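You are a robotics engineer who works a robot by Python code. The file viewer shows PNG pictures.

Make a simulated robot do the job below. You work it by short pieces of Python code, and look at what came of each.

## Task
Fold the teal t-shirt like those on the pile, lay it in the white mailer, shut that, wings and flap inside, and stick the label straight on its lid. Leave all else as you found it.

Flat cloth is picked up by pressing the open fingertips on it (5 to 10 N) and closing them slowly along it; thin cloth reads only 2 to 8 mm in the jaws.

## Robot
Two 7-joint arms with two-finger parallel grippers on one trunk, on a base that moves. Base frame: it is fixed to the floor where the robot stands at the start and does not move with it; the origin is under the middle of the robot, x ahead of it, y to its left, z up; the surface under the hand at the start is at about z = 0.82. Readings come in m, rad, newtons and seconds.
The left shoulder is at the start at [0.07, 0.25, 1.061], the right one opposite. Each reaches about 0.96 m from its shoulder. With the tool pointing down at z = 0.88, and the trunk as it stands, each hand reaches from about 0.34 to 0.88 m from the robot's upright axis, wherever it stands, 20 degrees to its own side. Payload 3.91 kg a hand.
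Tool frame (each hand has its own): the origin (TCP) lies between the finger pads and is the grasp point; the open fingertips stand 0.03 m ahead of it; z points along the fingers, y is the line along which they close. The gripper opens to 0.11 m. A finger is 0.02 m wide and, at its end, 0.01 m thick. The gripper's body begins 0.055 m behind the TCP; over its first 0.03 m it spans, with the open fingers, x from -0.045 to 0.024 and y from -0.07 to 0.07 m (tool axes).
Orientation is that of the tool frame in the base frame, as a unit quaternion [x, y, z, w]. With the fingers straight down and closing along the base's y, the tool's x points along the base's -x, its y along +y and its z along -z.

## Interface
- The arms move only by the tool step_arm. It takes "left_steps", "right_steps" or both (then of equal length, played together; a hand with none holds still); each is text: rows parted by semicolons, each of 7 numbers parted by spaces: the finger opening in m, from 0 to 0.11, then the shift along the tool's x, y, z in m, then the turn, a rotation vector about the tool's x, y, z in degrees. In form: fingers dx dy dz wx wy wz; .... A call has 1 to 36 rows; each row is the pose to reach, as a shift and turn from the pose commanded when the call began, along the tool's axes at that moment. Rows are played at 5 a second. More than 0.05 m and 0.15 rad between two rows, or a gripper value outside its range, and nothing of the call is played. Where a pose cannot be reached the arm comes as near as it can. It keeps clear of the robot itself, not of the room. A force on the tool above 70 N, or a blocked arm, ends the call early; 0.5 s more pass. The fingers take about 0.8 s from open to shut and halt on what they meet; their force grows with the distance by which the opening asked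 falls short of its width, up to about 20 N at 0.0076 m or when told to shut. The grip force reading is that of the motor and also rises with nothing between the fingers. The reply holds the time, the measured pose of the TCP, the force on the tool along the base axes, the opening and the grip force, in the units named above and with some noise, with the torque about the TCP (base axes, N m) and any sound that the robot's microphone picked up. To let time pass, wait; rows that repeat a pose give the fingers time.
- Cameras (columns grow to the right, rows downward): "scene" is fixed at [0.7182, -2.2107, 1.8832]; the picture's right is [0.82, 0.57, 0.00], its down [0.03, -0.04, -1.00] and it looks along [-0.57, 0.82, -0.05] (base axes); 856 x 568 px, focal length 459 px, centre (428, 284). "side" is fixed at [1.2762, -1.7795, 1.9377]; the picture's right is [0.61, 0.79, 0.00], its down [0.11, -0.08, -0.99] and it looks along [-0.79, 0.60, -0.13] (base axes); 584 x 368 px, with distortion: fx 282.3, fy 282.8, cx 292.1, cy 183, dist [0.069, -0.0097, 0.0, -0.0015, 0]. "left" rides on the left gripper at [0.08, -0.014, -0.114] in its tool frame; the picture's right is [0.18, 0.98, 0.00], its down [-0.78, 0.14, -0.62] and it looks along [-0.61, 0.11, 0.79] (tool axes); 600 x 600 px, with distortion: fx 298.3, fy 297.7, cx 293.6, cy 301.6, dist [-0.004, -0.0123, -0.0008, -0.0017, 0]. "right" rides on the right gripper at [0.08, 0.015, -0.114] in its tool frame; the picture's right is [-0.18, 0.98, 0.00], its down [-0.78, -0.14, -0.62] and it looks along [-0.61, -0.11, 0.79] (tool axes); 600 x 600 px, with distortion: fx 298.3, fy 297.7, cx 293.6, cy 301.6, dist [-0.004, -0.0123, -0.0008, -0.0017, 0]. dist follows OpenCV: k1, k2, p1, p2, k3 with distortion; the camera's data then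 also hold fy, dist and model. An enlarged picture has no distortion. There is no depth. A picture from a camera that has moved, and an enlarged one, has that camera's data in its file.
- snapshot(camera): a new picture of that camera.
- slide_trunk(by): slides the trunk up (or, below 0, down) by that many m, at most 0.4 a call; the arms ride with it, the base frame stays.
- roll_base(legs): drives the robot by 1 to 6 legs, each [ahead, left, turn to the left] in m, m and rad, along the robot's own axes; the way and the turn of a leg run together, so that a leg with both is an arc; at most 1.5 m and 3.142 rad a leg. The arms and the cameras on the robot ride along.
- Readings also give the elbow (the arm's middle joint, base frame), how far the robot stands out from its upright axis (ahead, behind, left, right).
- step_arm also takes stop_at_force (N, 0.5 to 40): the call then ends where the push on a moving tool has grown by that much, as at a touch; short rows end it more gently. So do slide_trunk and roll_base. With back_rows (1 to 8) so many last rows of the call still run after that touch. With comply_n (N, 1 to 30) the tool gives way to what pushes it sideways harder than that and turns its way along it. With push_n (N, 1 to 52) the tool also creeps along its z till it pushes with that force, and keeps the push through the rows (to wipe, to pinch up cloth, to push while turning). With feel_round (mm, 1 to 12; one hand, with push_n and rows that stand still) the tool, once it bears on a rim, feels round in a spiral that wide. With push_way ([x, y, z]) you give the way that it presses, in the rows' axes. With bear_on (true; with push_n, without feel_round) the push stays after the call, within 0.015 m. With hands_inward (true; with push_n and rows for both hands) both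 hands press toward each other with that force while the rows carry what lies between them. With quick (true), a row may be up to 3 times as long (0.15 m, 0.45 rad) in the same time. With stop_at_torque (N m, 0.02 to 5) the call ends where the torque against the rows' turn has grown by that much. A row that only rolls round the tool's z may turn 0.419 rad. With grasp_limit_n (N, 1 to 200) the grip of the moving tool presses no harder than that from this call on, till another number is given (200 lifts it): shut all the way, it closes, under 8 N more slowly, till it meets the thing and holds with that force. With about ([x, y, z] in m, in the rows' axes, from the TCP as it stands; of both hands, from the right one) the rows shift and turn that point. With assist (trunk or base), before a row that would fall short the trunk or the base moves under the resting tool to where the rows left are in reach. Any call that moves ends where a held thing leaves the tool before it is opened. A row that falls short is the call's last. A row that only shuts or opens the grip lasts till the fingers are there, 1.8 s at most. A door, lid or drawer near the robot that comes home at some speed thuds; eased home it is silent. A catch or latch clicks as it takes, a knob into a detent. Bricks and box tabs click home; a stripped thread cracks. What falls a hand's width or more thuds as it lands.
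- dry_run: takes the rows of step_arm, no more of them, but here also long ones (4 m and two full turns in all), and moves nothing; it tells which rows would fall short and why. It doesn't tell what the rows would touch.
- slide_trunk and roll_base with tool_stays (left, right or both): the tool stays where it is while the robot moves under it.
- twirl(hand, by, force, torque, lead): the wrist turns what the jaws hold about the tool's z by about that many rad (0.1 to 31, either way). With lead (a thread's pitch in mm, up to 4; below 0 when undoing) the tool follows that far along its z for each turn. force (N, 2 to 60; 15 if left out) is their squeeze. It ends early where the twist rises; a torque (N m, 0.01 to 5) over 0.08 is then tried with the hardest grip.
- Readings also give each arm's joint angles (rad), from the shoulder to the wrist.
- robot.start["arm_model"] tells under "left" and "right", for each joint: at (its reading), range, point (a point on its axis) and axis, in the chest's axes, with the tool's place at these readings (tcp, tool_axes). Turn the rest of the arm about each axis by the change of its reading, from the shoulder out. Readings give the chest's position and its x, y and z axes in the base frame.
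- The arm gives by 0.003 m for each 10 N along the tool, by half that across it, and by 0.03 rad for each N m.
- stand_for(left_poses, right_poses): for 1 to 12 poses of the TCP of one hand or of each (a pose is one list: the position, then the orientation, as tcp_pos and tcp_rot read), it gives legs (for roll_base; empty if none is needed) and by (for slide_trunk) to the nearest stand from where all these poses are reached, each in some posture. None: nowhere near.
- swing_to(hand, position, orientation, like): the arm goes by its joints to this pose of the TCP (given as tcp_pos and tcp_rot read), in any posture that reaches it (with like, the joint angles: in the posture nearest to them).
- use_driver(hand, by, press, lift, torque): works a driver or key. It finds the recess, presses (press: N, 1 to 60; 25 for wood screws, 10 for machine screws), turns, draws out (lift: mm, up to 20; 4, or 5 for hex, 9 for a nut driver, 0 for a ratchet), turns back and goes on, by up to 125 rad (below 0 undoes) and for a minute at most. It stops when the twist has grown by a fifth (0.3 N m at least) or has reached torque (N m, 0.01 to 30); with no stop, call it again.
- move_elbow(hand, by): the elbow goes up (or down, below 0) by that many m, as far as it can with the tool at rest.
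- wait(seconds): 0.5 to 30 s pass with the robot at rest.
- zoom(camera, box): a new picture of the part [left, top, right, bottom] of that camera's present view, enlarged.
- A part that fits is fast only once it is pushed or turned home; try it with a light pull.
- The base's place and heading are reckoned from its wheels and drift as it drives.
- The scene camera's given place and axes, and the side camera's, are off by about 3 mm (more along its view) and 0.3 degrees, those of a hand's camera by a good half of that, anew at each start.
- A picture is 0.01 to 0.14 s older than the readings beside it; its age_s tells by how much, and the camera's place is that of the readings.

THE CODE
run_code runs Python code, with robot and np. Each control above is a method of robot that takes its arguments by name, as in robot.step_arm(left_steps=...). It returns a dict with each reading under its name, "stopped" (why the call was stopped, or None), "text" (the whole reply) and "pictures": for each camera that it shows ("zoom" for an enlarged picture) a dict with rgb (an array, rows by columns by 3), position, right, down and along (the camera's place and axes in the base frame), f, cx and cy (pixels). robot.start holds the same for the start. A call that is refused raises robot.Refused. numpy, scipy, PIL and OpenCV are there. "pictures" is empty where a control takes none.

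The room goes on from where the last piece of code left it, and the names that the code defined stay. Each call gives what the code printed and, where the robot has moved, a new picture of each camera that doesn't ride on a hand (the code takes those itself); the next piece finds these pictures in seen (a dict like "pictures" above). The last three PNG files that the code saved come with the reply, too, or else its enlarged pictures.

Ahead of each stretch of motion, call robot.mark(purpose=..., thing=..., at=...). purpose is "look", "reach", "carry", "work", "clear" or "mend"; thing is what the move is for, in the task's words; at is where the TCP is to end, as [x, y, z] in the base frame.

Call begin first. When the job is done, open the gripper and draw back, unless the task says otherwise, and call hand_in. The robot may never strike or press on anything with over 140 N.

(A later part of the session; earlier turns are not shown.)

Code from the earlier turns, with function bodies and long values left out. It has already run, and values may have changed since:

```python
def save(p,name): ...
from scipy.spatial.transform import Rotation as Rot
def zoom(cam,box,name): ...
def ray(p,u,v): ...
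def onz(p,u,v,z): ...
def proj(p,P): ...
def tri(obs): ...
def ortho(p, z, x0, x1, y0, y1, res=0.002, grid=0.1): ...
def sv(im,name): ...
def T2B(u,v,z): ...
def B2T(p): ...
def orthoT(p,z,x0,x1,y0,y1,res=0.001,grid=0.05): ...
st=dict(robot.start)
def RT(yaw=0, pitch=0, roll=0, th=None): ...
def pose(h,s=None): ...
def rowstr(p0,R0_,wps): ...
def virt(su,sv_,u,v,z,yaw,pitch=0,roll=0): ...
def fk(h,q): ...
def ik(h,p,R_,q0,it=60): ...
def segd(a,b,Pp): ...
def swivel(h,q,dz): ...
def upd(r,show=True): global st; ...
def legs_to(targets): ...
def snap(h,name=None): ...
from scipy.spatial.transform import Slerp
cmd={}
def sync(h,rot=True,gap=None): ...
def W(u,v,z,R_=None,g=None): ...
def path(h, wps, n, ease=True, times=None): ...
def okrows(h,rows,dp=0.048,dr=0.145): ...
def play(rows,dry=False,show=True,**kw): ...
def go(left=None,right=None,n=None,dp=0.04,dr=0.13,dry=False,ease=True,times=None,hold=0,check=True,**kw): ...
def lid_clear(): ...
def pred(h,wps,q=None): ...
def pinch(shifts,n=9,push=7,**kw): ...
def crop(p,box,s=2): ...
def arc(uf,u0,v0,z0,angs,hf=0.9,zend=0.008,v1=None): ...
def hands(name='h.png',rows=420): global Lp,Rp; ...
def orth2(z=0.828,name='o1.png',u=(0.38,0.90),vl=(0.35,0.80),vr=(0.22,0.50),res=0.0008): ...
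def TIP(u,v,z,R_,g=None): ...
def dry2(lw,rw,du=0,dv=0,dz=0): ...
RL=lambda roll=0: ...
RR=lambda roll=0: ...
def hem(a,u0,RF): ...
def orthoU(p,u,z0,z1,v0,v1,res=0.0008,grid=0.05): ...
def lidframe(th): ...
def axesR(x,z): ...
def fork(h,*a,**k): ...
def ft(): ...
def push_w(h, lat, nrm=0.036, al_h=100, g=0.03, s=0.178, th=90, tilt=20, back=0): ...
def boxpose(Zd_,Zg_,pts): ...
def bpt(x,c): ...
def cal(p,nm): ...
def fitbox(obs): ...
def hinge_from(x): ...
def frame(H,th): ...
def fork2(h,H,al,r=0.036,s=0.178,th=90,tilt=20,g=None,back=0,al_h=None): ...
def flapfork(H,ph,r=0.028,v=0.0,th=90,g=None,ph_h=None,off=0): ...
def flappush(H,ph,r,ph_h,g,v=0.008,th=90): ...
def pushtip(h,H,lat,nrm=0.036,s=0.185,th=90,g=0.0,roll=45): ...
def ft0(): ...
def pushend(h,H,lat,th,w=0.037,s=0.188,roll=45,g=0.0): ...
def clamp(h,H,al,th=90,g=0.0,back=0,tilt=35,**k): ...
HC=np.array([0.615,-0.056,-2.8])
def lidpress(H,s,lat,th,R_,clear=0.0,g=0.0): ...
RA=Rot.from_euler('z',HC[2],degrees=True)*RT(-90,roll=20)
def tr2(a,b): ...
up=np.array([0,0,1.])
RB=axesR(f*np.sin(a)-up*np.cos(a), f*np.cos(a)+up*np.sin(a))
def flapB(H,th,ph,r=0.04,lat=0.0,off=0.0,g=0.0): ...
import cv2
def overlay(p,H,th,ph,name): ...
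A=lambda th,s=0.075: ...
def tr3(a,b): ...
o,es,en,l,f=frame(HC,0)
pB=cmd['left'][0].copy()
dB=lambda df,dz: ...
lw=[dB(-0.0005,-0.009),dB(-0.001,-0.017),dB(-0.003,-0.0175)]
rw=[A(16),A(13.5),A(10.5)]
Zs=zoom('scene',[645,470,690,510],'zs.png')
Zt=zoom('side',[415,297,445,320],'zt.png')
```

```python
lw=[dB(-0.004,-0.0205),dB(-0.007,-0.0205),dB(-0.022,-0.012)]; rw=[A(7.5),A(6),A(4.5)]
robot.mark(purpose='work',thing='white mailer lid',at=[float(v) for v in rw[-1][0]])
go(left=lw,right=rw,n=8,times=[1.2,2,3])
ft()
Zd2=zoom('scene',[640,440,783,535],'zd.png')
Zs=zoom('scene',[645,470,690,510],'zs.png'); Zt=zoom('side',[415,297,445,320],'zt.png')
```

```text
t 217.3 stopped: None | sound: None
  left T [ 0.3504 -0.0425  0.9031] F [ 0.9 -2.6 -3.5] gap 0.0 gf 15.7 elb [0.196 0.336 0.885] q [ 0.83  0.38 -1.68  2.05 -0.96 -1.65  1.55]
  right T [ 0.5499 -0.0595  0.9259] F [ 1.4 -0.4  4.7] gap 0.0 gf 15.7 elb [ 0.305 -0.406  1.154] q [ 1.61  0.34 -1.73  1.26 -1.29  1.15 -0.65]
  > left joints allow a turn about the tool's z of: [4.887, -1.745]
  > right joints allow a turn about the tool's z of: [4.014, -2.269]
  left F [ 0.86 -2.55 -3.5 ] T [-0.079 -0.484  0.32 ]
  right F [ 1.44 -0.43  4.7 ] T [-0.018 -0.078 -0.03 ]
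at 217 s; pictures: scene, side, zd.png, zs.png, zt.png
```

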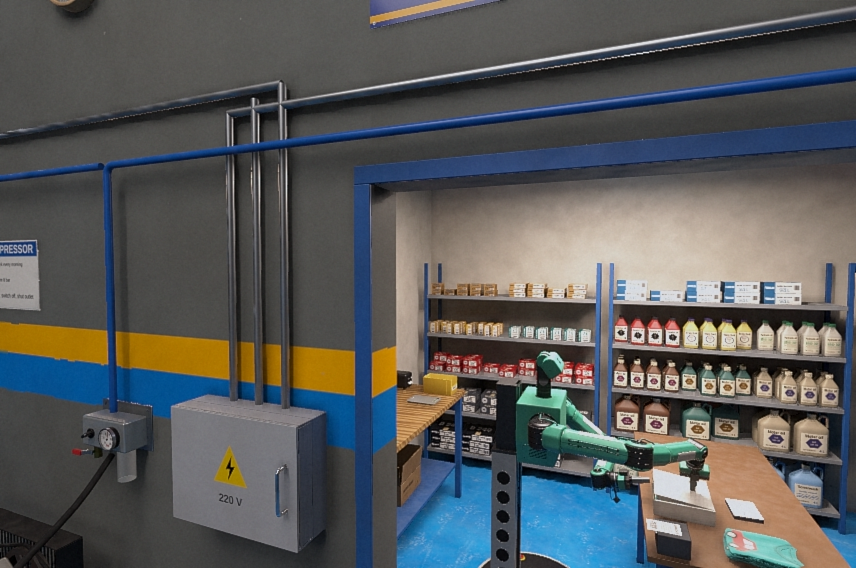

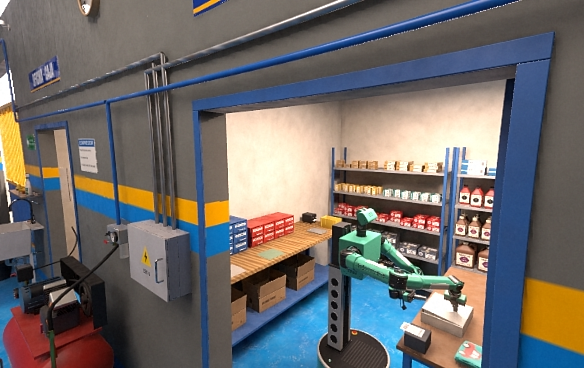

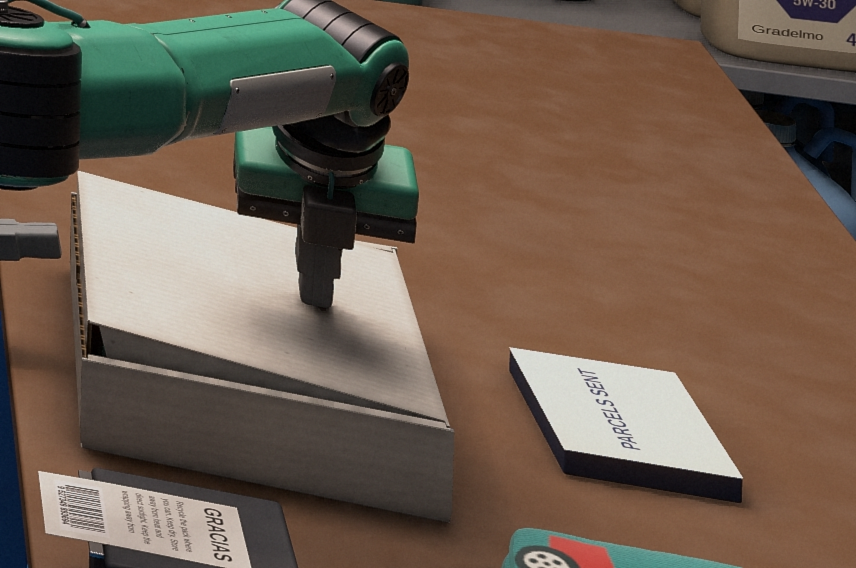

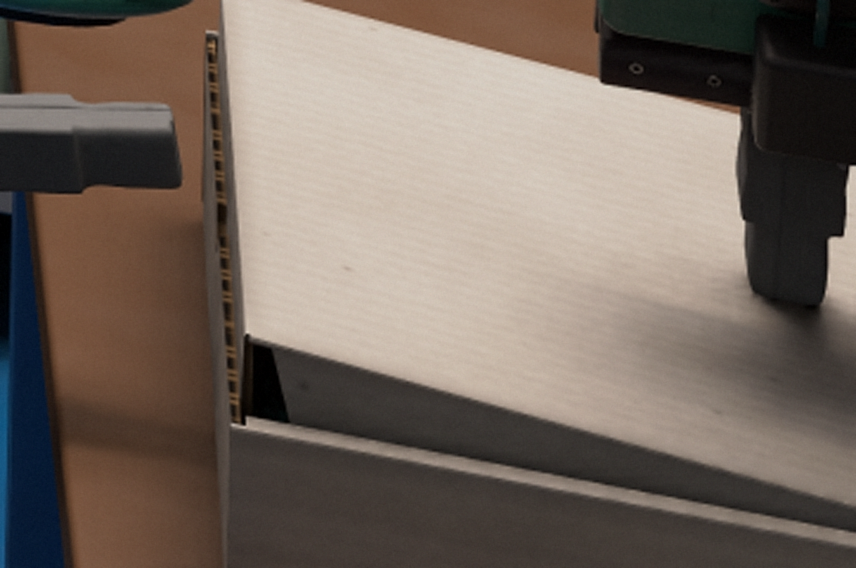

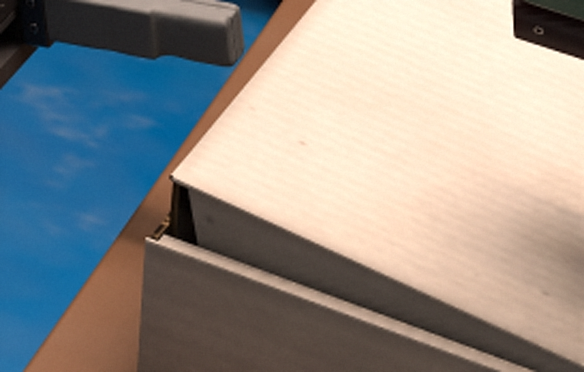

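```python
rw=[A(-4.5)]
robot.mark(purpose='work',thing='white mailer lid',at=[float(v) for v in A(-2)[0]])
go(right=rw,n=7,ease=False,stop_at_force=9)
ft()
Zd2=zoom('scene',[640,440,783,535],'zd.png')
Zs=zoom('scene',[645,470,690,510],'zs.png'); Zt=zoom('side',[415,297,445,320],'zt.png')
```

```text
t 218.9 stopped: stopped in row 6 (right hand): the force on the tool changed by as much as was asked; the commanded pose now lies on the row's line, as far along as the tool got | sound: None
  left T [ 0.3506 -0.0426  0.903 ] F [ 0.8 -2.5 -3.5] gap 0.0 gf 15.8 elb [0.196 0.336 0.885] q [ 0.83  0.38 -1.68  2.05 -0.96 -1.65  1.55]
  right T [ 0.5407 -0.0594  0.9195] F [-0.3  0.1  0. ] gap 0.0 gf 15.9 elb [ 0.303 -0.411  1.152] q [ 1.61  0.35 -1.74  1.3  -1.3   1.14 -0.63]
  > right joints allow a turn about the tool's z of: [4.014, -2.269]
  > stopped in row 6 (right hand): the force on the tool changed by as much as was asked; the commanded pose now lies on the row's line, as far along as the tool got
  left F [ 0.76 -2.53 -3.5 ] T [-0.079 -0.484  0.32 ]
  right F [-0.29  0.07  0.  ] T [-0.019 -0.037 -0.03 ]
at 219 s; pictures: scene, side, zd.png, zs.png, zt.png
```

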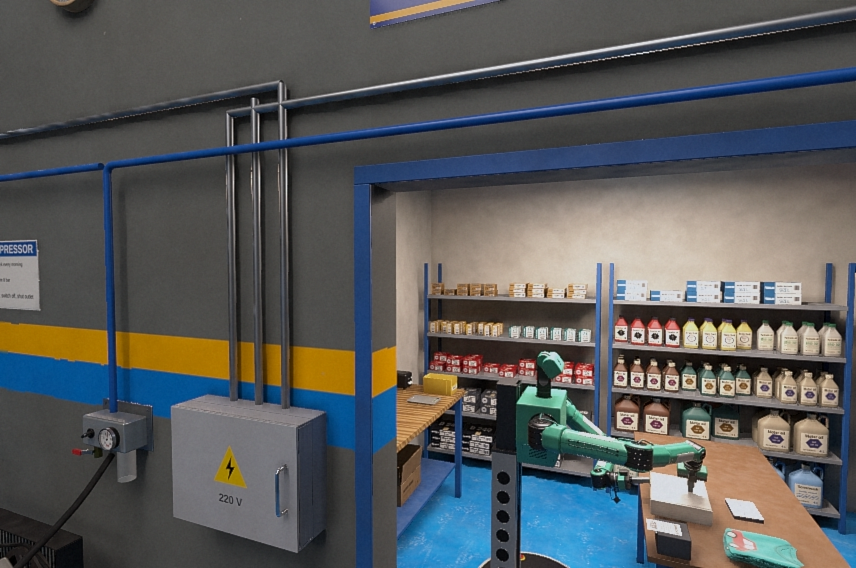

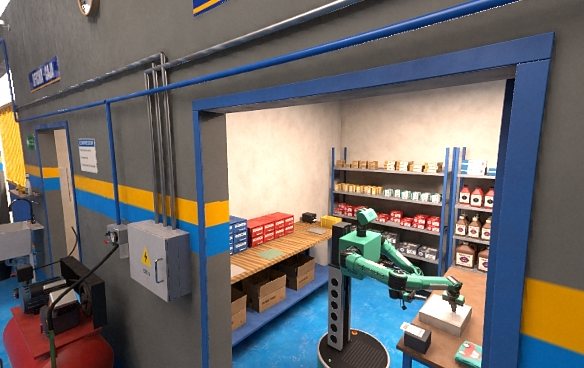

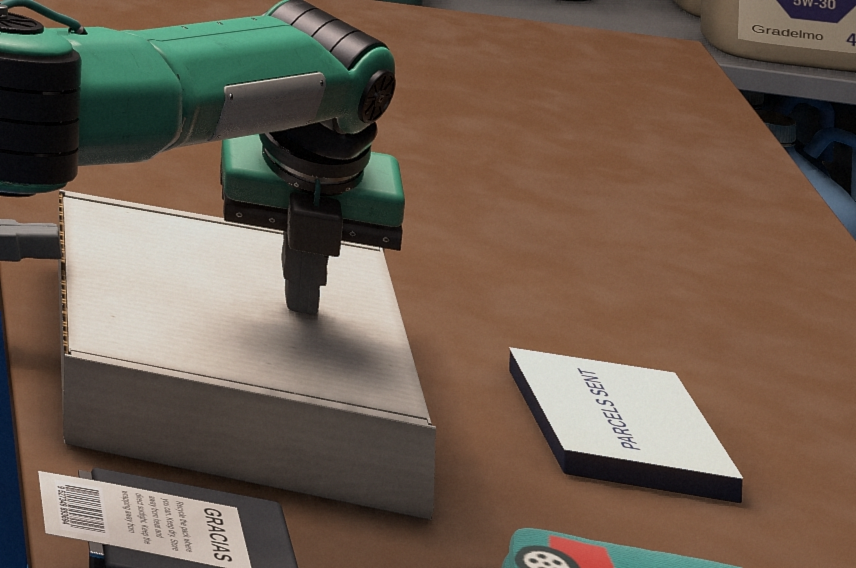

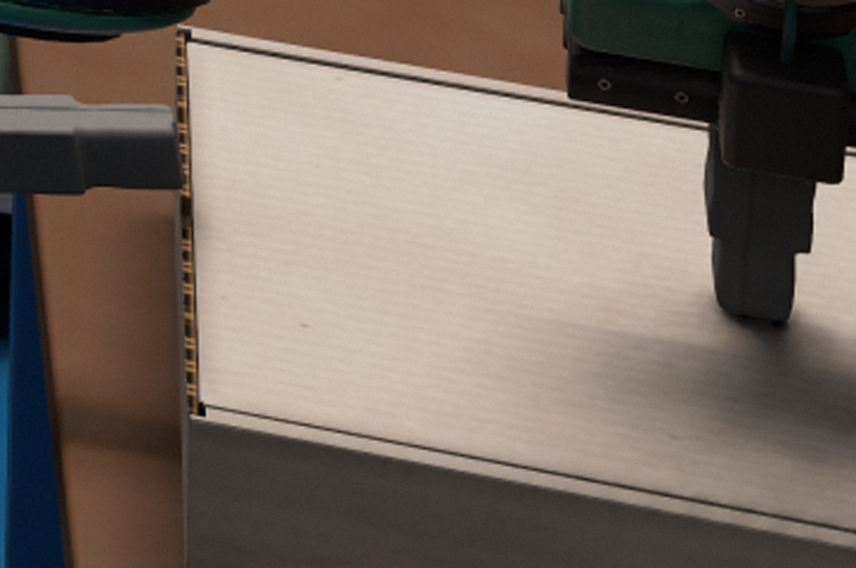

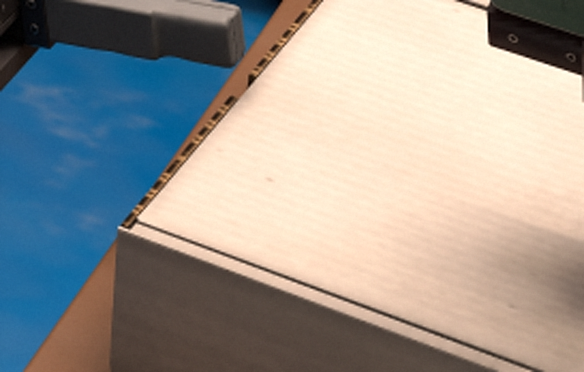

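```python
Zg2=zoom('side',[400,295,497,356],'zg.png')
Za=zoom('scene',[638,510,698,565],'za.png'); Zb=zoom('side',[395,317,440,355],'zb.png')
hands('h.png',rows=600)
Za=zoom('scene',[638,510,698,565],'za.png'); Zb=zoom('side',[395,317,440,355],'zb.png'); Zg2=zoom('side',[400,295,497,356],'zg.png')
```

```text
at 219 s; pictures: za.png, zb.png, zg.png
```

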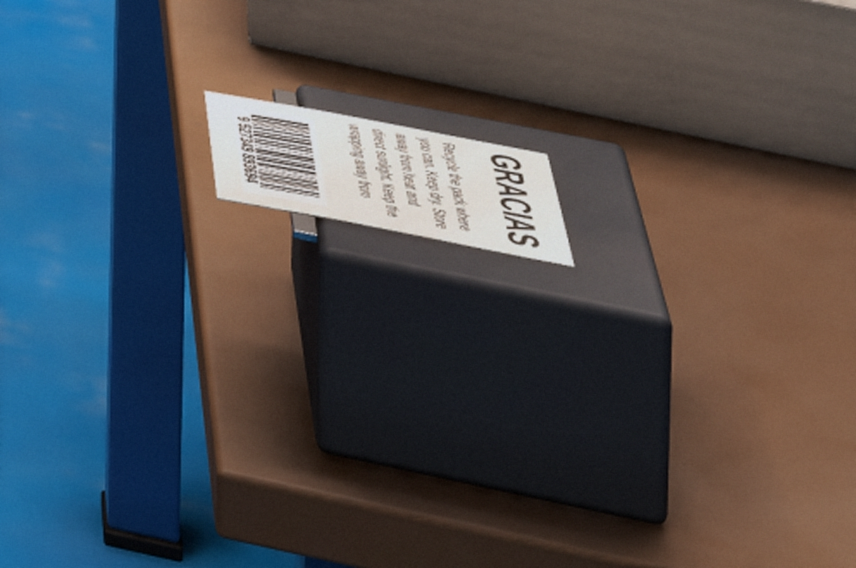

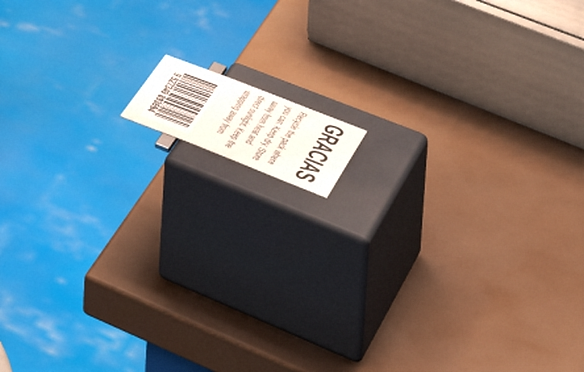

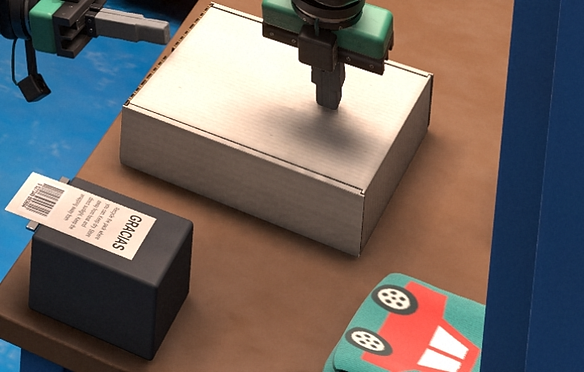

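```python
def tr4(a,b): r=tri([(cal(Za,'scene'),*a),(cal(Zb,'side'),*b)]); return B2T(r[0]),round(r[1][0],4)
LC={}
for nm,a,b in [('NL',(204,91),(165,54)),('NR',(217,199),(120,116)),('FL',(546,154),(367,130)),('FR',(574,266),(327,198)),('barL',(273,90),(214,62)),('barR',(293,232),(155,143)),('dispFRb',(665,522),(360,360)),('dispNRb',(318,449),(161,277)),('dispFRt',(670,322),(368,240))]:
    p,e=tr4(a,b); LC[nm]=p; print(nm,p,e)
zl=np.mean([LC[k][2] for k in('NL','NR','FL','FR')]); print('z',zl)
for nm,a,b in [('NL',(204,91),(165,54)),('NR',(217,199),(120,116)),('FL',(546,154),(367,130)),('FR',(574,266),(327,198))]:
    print(nm,B2T(onz(cal(Za,'scene'),*a,zl)),B2T(onz(cal(Zb,'side'),*b,zl)))
xb=fitbox([(cal(Zd2,'scene'),dict(FRt=(64,354),BRt=(436,426),FLt=(60,190),FRb=(64,442),BRb=(433,517))),(cal(Zg2,'side'),dict(FRt=(122,107),BRt=(363,196),BLt=(433,74),FLt=(212,2),FRb=(121,164),BRb=(359,256)))])
```

```text
NL [ 0.3455 -0.3782  0.8927] 0.0002
NR [ 0.3454 -0.453   0.8918] 0.0002
FL [ 0.4597 -0.3782  0.8935] 0.0002
FR [ 0.4597 -0.454   0.8933] 0.0
barL [ 0.37   -0.3653  0.8914] 0.0002
barR [ 0.3693 -0.4643  0.8913] 0.0001
dispFRb [ 0.4867 -0.4735  0.8195] 0.0007
dispNRb [ 0.3786 -0.4705  0.8165] 0.0004
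dispFRt [ 0.4866 -0.4735  0.891 ] 0.0005
z 0.8928034711841433
NL [ 0.3455 -0.3781  0.8928] [ 0.3457 -0.3787  0.8928]
NR [ 0.3452 -0.4546  0.8928] [ 0.346  -0.4548  0.8928]
FL [ 0.4599 -0.3774  0.8928] [ 0.4593 -0.3768  0.8928]
FR [ 0.4598 -0.453   0.8928] [ 0.4595 -0.4534  0.8928]
box [ 0.4948 -0.0511 -2.992 ] res 3.4
at 219 s; pictures: none, as the robot has not moved
```

```python
def Rh(yaw,pitch,side):
    # pointing forward, yaw deg to left, pitch deg down; camera on side (+1 left, -1 right)
    y=np.radians(yaw);p=np.radians(pitch); z=np.array([np.cos(y)*np.cos(p),np.sin(y)*np.cos(p),-np.sin(p)]); x=side*np.array([-np.sin(y),np.cos(y),0])
    return axesR(x,z)
for side in(1,-1):
  for du,dv in((0,0),(0,-0.15),(0,-0.22),(-0.05,-0.2)):
    lw=[TIP(0.32,-0.416,0.893,Rh(0,0,side),0.03),TIP(0.364,-0.416,0.893,Rh(0,0,side),0.03),TIP(0.34,-0.40,0.93,Rh(0,0,side),0.0),TIP(0.456,-0.05,0.90,Rh(-3,10,side),0.0)]
    print(side,du,dv,dry2(lw,None,du,dv)[:400])
for du,dv in((0,-0.15),(0,-0.22)):
    print(dry2(None,[TIP(0.54,-0.05,0.95,RA,0.0),TIP(0.54,-0.05,0.884,RA,0.0),TIP(0.44,-0.02,0.884,RA,0.0)],du,dv)[:400])
```

```text
1 0 0 left hand would fall short: row 1, 2, 3, 4 (row 1: the arm would meet the robot's body; short by 0.115 m and 0.489 rad; another posture of the arm reaches the last pose; with assist the robot looks for a place from which the rows are in reach)
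1 0 -0.15 every row is in reach
1 0 -0.22 every row is in reach
1 -0.05 -0.2 every row is in reach
-1 0 0 left hand would fall short: row 1, 2, 3, 4 (row 1: the arm would meet the robot's body; short by 0.126 m and 0.524 rad; another posture of the arm reaches the last pose; with assist the robot looks for a place from which the rows are in reach)
-1 0 -0.15 every row is in reach
-1 0 -0.22 every row is in reach
-1 -0.05 -0.2 every row is in reach
every row is in reach
every row is in reach
at 219 s; pictures: scene, side
```

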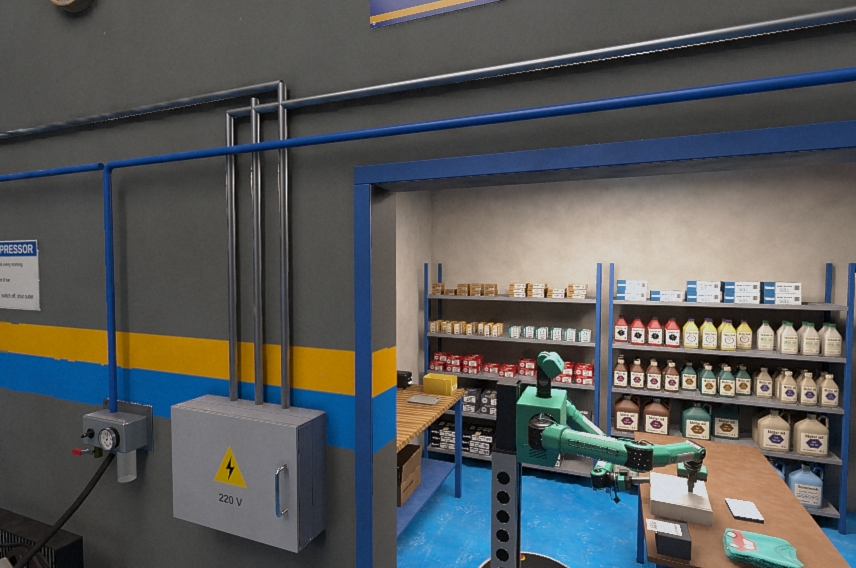

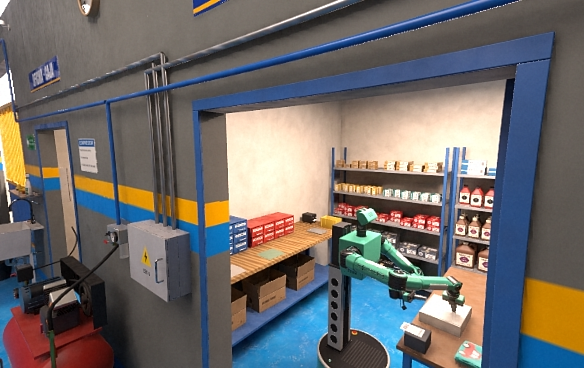

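```python
RL=Rh(0,0,1)
sync('right',rot=False)
tipr=B2T(cmd['right'][0]+0.03*RA.apply([0,0,1])); print(tipr)
rw=[TIP(tipr[0],tipr[1],0.93,RA,0.0),TIP(tipr[0],tipr[1],0.985,RA,0.0)]
Rmid=Slerp([0,1],Rot.concatenate([RB,RL]))(0.3)
lw=[TIP(0.338,-0.085,0.905,Rmid,0.01),TIP(0.322,-0.226,0.893,RL,0.036)]
robot.mark(purpose='reach',thing='label',at=[float(v) for v in TIP(0.364,-0.416,0.893,RL)[0]])
go(left=lw,right=rw,n=14,dr=0.145,times=[0.35,1])
Zd2=zoom('scene',[640,440,783,535],'zd.png');Zg2=zoom('side',[400,295,497,356],'zg.png')
hands('h.png',rows=600)
```

```text
[ 0.5412 -0.0491  0.8913]
t 222.9 stopped: None | sound: None
  left T [ 0.2916 -0.2254  0.8929] F [ 0.6 -2.3 -3.3] gap 0.0358 gf 0.1 elb [0.142 0.136 0.818] q [ 0.6  -0.13 -1.55  1.74 -0.98 -1.71 -0.26]
  right T [ 0.5415 -0.0604  1.0126] F [-0.4 -0.  -0.3] gap 0.0 gf 15.7 elb [ 0.299 -0.412  1.197] q [ 1.72  0.35 -1.68  1.3  -1.23  1.26 -0.61]
  > left joints allow a turn about the tool's z of: [2.967, -1.222]
  > right joints allow a turn about the tool's z of: [4.014, -2.269]
at 223 s; pictures: scene, side, zd.png, zg.png, h.png
```

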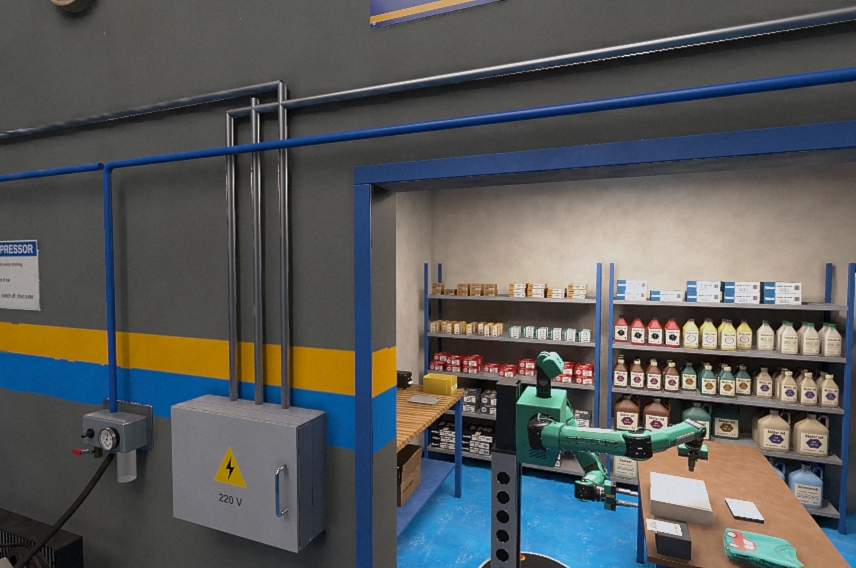

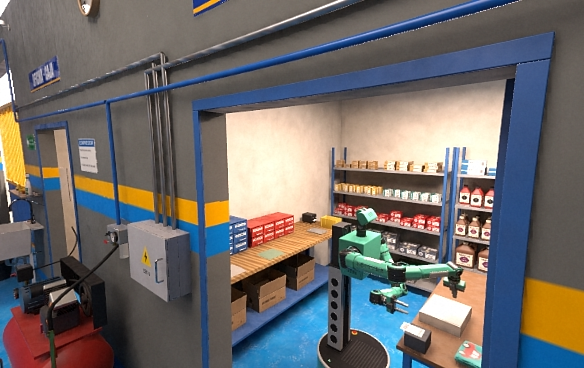

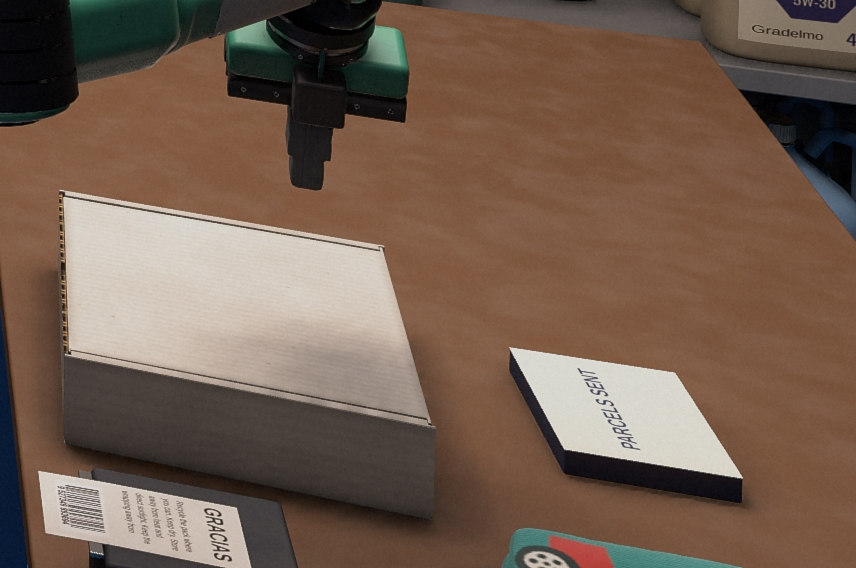

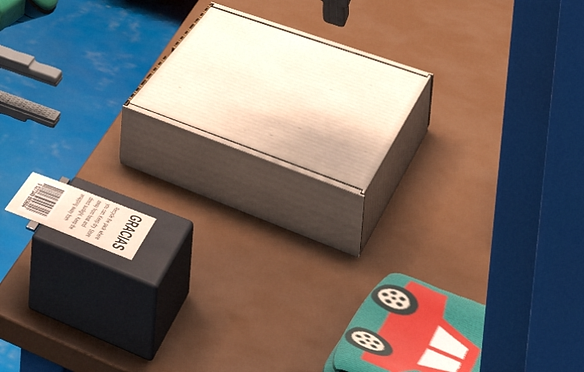

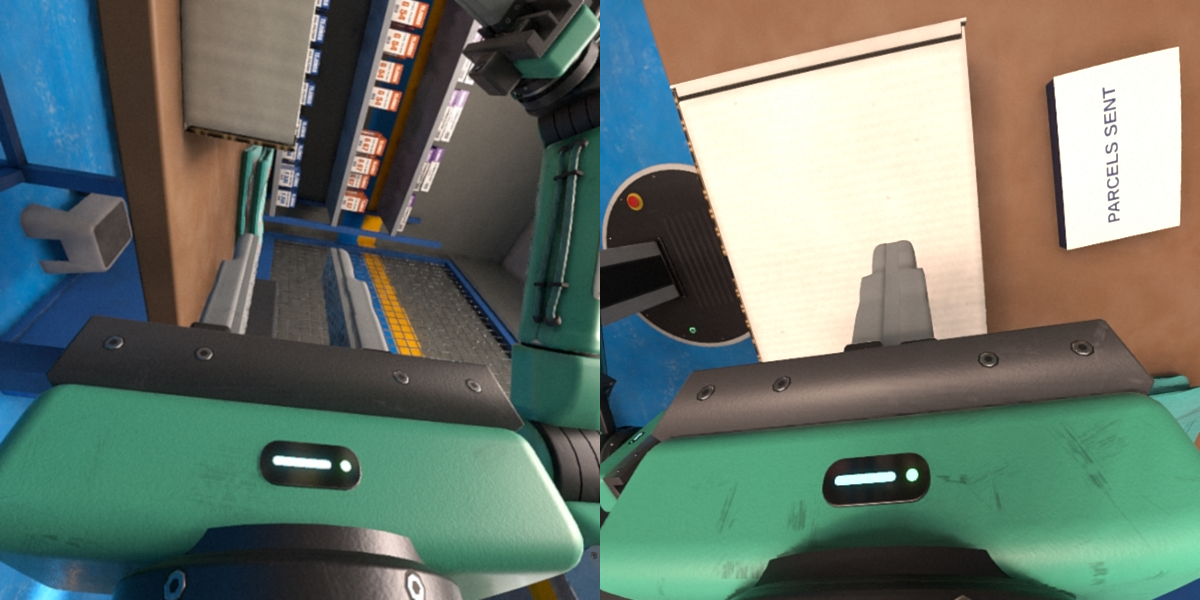

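```python
bx=B2T([*st['robot x, y, heading'][:2],0]); print(bx, st['robot x, y, heading'])
r=upd(robot.roll_base(legs=[[0.0,-0.19,0.0]]))
r=upd(robot.wait(seconds=0.5))
sync('left');sync('right')
for h in('left','right'):
    p,R_=pose(h); print(h,B2T(p+0.03*R_.apply([0,0,1])),[B2T(R_.apply(a)).round(3) for a in np.eye(3)])
hands('h.png',rows=600)
Za=zoom('scene',[615,500,690,560],'za.png'); Zb=zoom('side',[378,305,440,355],'zb.png')
```

```text
[-0.1514 -0.0435  0.    ] [-0.138, -0.076, 0.233]
t 225.1 stopped: None | sound: None
  left T [ 0.2932 -0.416   0.8931] F [ 0.4 -2.6 -3.2] gap 0.0358 gf 0.1 elb [ 0.143 -0.055  0.818] q [ 0.6  -0.13 -1.55  1.74 -0.98 -1.71 -0.26]
  right T [ 0.5432 -0.2507  1.0124] F [-0.1  0.1  0. ] gap 0.0 gf 15.8 elb [ 0.301 -0.603  1.197] q [ 1.72  0.35 -1.68  1.3  -1.23  1.26 -0.61]
t 225.6 stopped: None | sound: None
  left T [ 0.2933 -0.4162  0.8931] F [ 0.5 -2.4 -3.6] gap 0.0358 gf 0.1 elb [ 0.142 -0.055  0.818] q [ 0.6  -0.13 -1.55  1.74 -0.98 -1.71 -0.26]
  right T [ 0.5432 -0.251   1.0124] F [-0.1  0.   0.1] gap 0.0 gf 15.3 elb [ 0.301 -0.603  1.197] q [ 1.72  0.35 -1.68  1.3  -1.23  1.26 -0.61]
left [ 0.3233 -0.4163  0.8929] [array([0.003, 1.   , 0.003]), array([ 0.006, -0.003,  1.   ]), array([ 1.   , -0.003, -0.006])]
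right [ 0.5437 -0.2407  0.9842] [array([0.043, 0.939, 0.343]), array([ 0.999, -0.047,  0.001]), array([ 0.017,  0.342, -0.94 ])]
at 226 s; pictures: scene, side, h.png, za.png, zb.png
```

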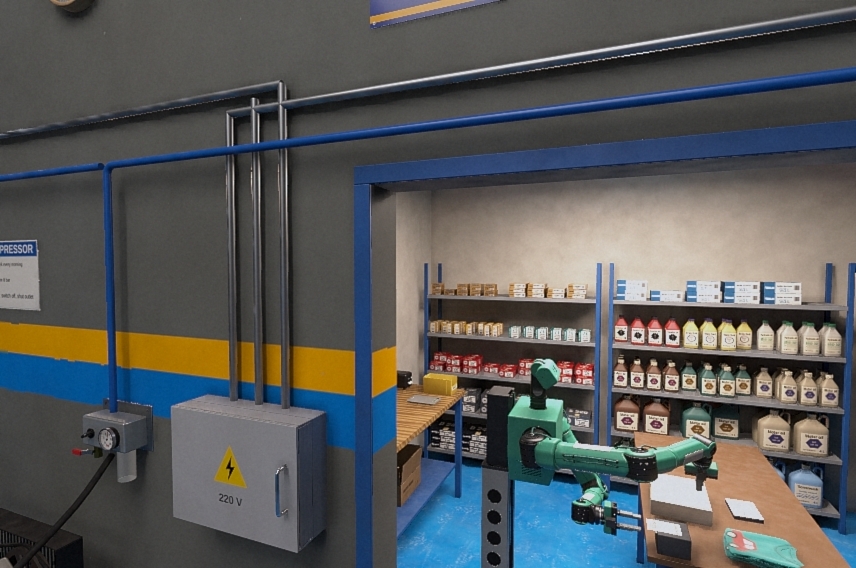

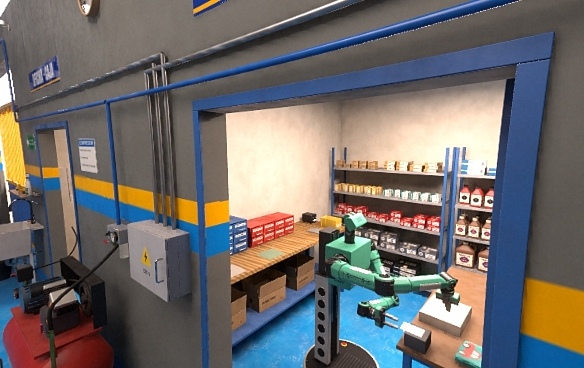

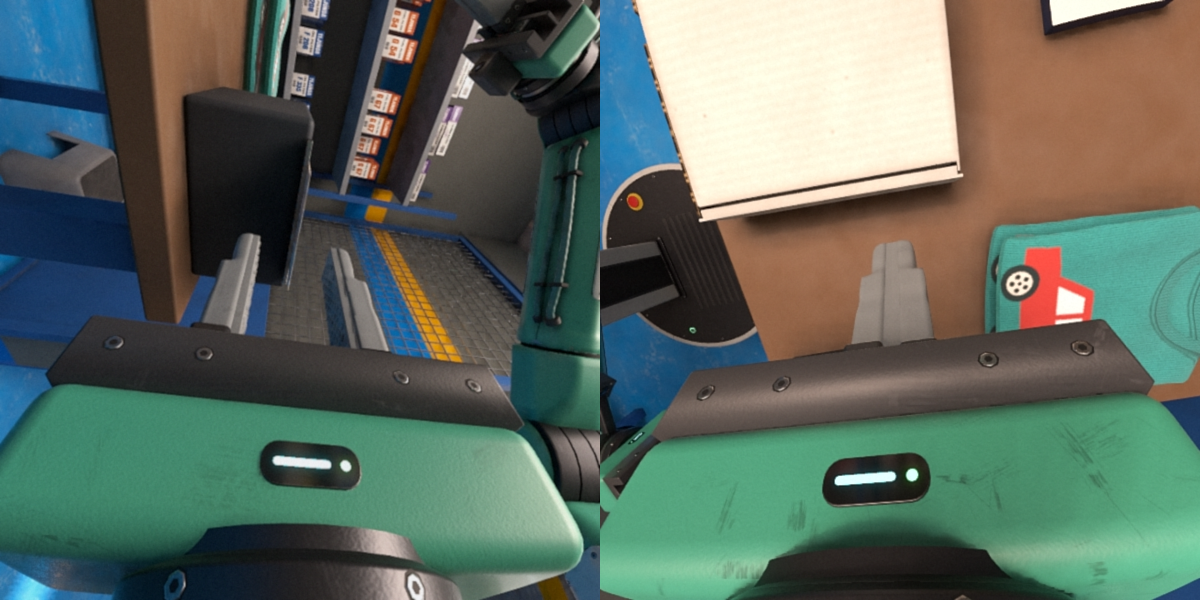

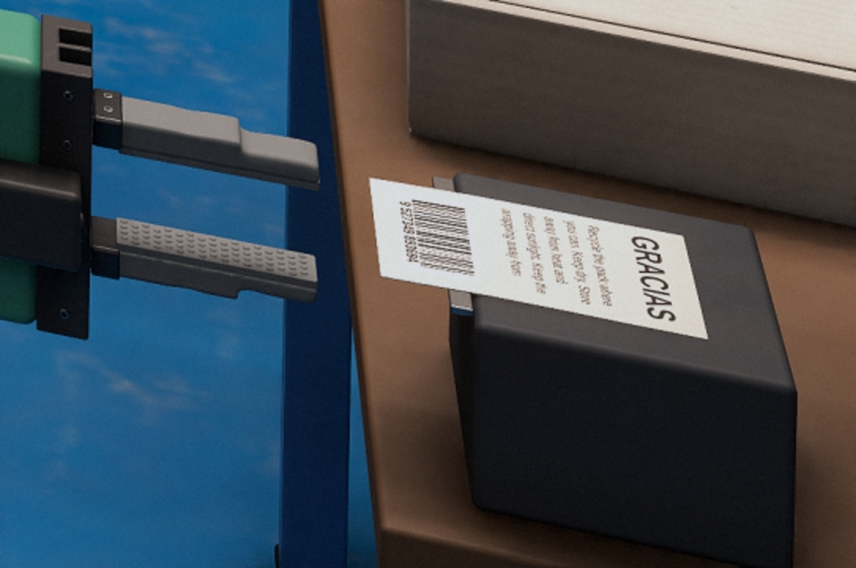

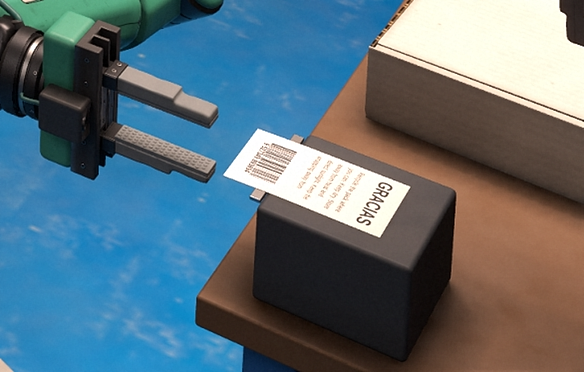

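```python
for nm,a,b in [('up tip, pad side, right',(320,187),(210,127)),('low tip pad right',(317,284),(206,174)),('low tip pad left',(315,256),(216,161)),('NL',(369,178),(257,128)),('NR',(380,276),(223,175)),('FL',(684,234),(410,187)),('FR',(707,339),(380,237)),('barR',(449,305),(251,196)),('barL',(432,178),(296,134))]:
    p,e=tr4(a,b); print(nm,p,e)
Zl=zoom('left',[220,110,380,300],'zl.png')
im=np.ascontiguousarray(Zl['rgb'].copy())
for z,c in((0.893,(255,0,0)),(0.890,(0,255,0))):
    for a,b in(((0.3455,-0.378),(0.3455,-0.454)),((0.3455,-0.378),(0.37,-0.378))):
        q=np.array([proj(Zl,T2B(*pp,z))[0] for pp in(a,b)]); print(z,q.round(0)); cv2.polylines(im,[q.round().astype(np.int32)],False,c,1)
p,R_=pose('left')
for sy in(-1,1):
    for sx in(-1,1):
        q=proj(Zl,p+R_.apply([sx*0.01,sy*0.0179,0.03]))[0]; cv2.circle(im,tuple(q.round().astype(int)),2,(255,255,0),-1)
sv(im,'ov.png')
```

```text
up tip, pad side, right [ 0.3244 -0.4258  0.9093] 0.0004
low tip pad right [ 0.3239 -0.4276  0.8702] 0.0002
low tip pad left [ 0.3242 -0.4069  0.8706] 0.0003
NL [ 0.3453 -0.379   0.8932] 0.0001
NR [ 0.345  -0.4528  0.8919] 0.0003
FL [ 0.4599 -0.3817  0.8954] 0.0004
FR [ 0.4592 -0.4533  0.8929] 0.0002
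barR [ 0.3691 -0.4612  0.89  ] 0.0004
barL [ 0.37   -0.3618  0.8896] 0.0001
0.893 [[319. 198.]
 [247. 562.]]
0.893 [[319. 198.]
 [315. 162.]]
0.89 [[301. 194.]
 [234. 560.]]
0.89 [[301. 194.]
 [299. 159.]]
at 226 s; pictures: zl.png, ov.png
```

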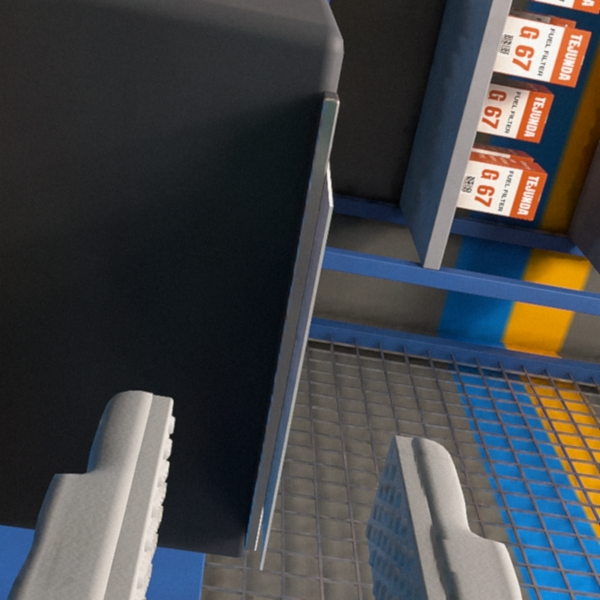

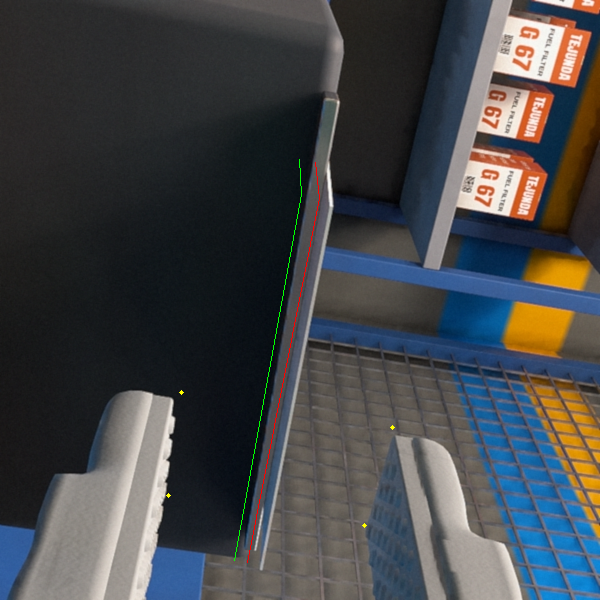

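```python
gp=TIP(0.365,-0.4155,0.8955,RL,0.024)
robot.mark(purpose='reach',thing='label',at=[float(v) for v in gp[0]])
rows=path('left',[gp],6)
rows+=[(gp[0],RL,0.016),(gp[0],RL,0.008),(gp[0],RL,0.0),(gp[0],RL,0.0)]
play({'left':rows})
ft()
Za=zoom('scene',[625,505,695,560],'za.png'); Zb=zoom('side',[385,310,440,355],'zb.png'); Zl=zoom('left',[220,130,380,290],'zl.png')
```

```text
t 228.9 stopped: None | sound: None
  left T [ 0.3349 -0.4152  0.8964] F [ 1.1 -2.8 -0.6] gap 0.0003 gf 19.5 elb [ 0.156 -0.051  0.826] q [ 0.64 -0.12 -1.49  1.69 -0.95 -1.64 -0.23]
  right T [ 0.5431 -0.2509  1.0124] F [-0.1  0.2  0.1] gap 0.0 gf 15.8 elb [ 0.301 -0.603  1.197] q [ 1.72  0.35 -1.68  1.3  -1.23  1.26 -0.61]
  > left joints allow a turn about the tool's z of: [3.316, -1.396]
  left F [ 1.1  -2.81 -0.6 ] T [-0.112 -0.539  0.44 ]
  right F [-0.05  0.22  0.1 ] T [-0.034 -0.013 -0.01 ]
at 229 s; pictures: scene, side, za.png, zb.png, zl.png
```

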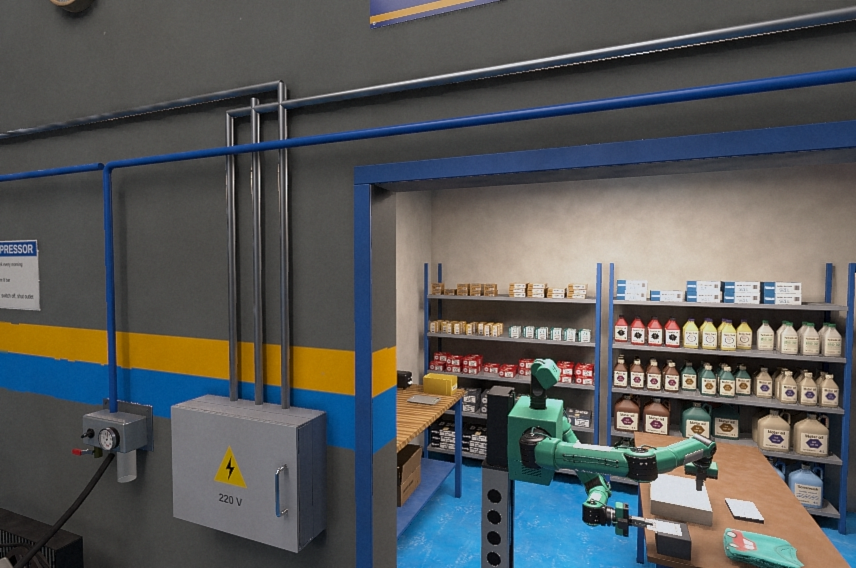

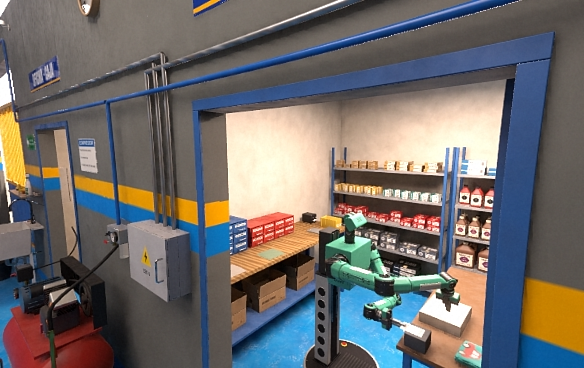

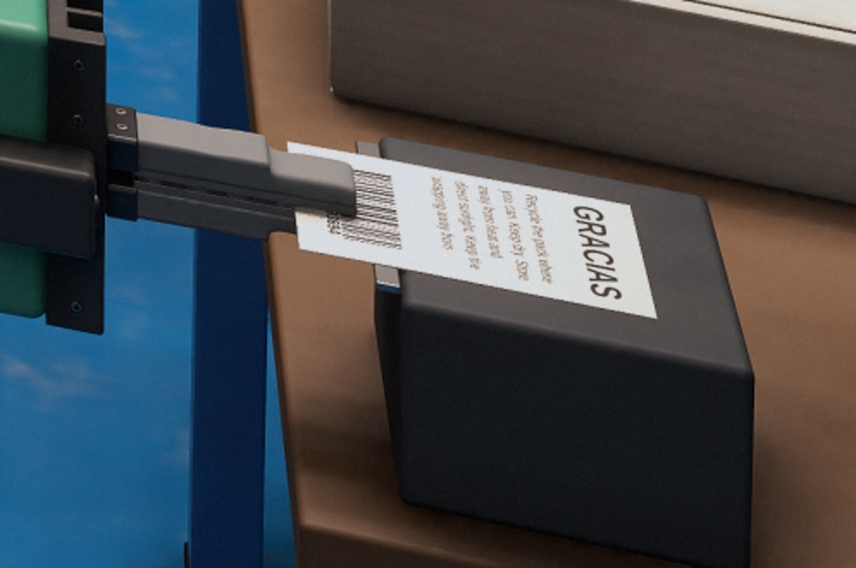

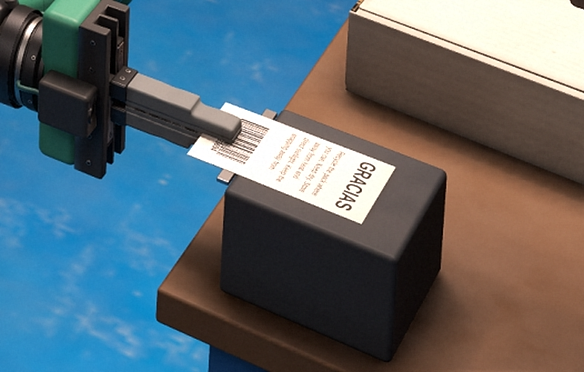

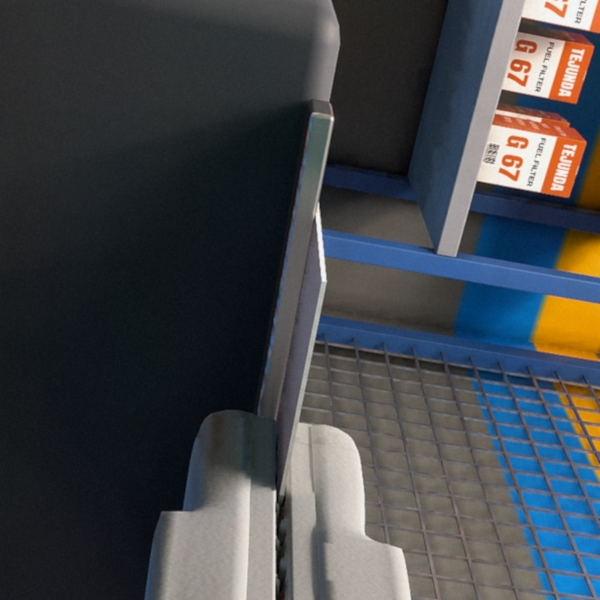

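```python
tp=TIP(0.357,-0.4155,0.922,RL,0.0)
robot.mark(purpose='carry',thing='label',at=[float(v) for v in TIP(0.457,-0.048,0.90,RL)[0]])
go(left=[tp],n=6,stop_at_force=14)
ft()
Za=zoom('scene',[625,505,695,560],'za.png'); Zb=zoom('side',[385,310,440,355],'zb.png'); Zl=zoom('left',[200,60,400,290],'zl.png')
```

```text
t 230.5 stopped: None | sound: None
  left T [ 0.3268 -0.4155  0.922 ] F [ 0.5 -2.6 -3.5] gap 0.0003 gf 20.1 elb [ 0.163 -0.056  0.832] q [ 0.66 -0.13 -1.49  1.74 -0.93 -1.68 -0.29]
  right T [ 0.5431 -0.251   1.0125] F [-0.2  0.3  0.1] gap 0.0 gf 15.6 elb [ 0.301 -0.603  1.197] q [ 1.72  0.35 -1.68  1.3  -1.23  1.26 -0.61]
  > left joints allow a turn about the tool's z of: [3.142, -1.222]
  left F [ 0.54 -2.58 -3.5 ] T [ 0.005 -0.473  0.33 ]
  right F [-0.25  0.26  0.1 ] T [-0.046 -0.02  -0.02 ]
at 230 s; pictures: scene, side, za.png, zb.png, zl.png
```

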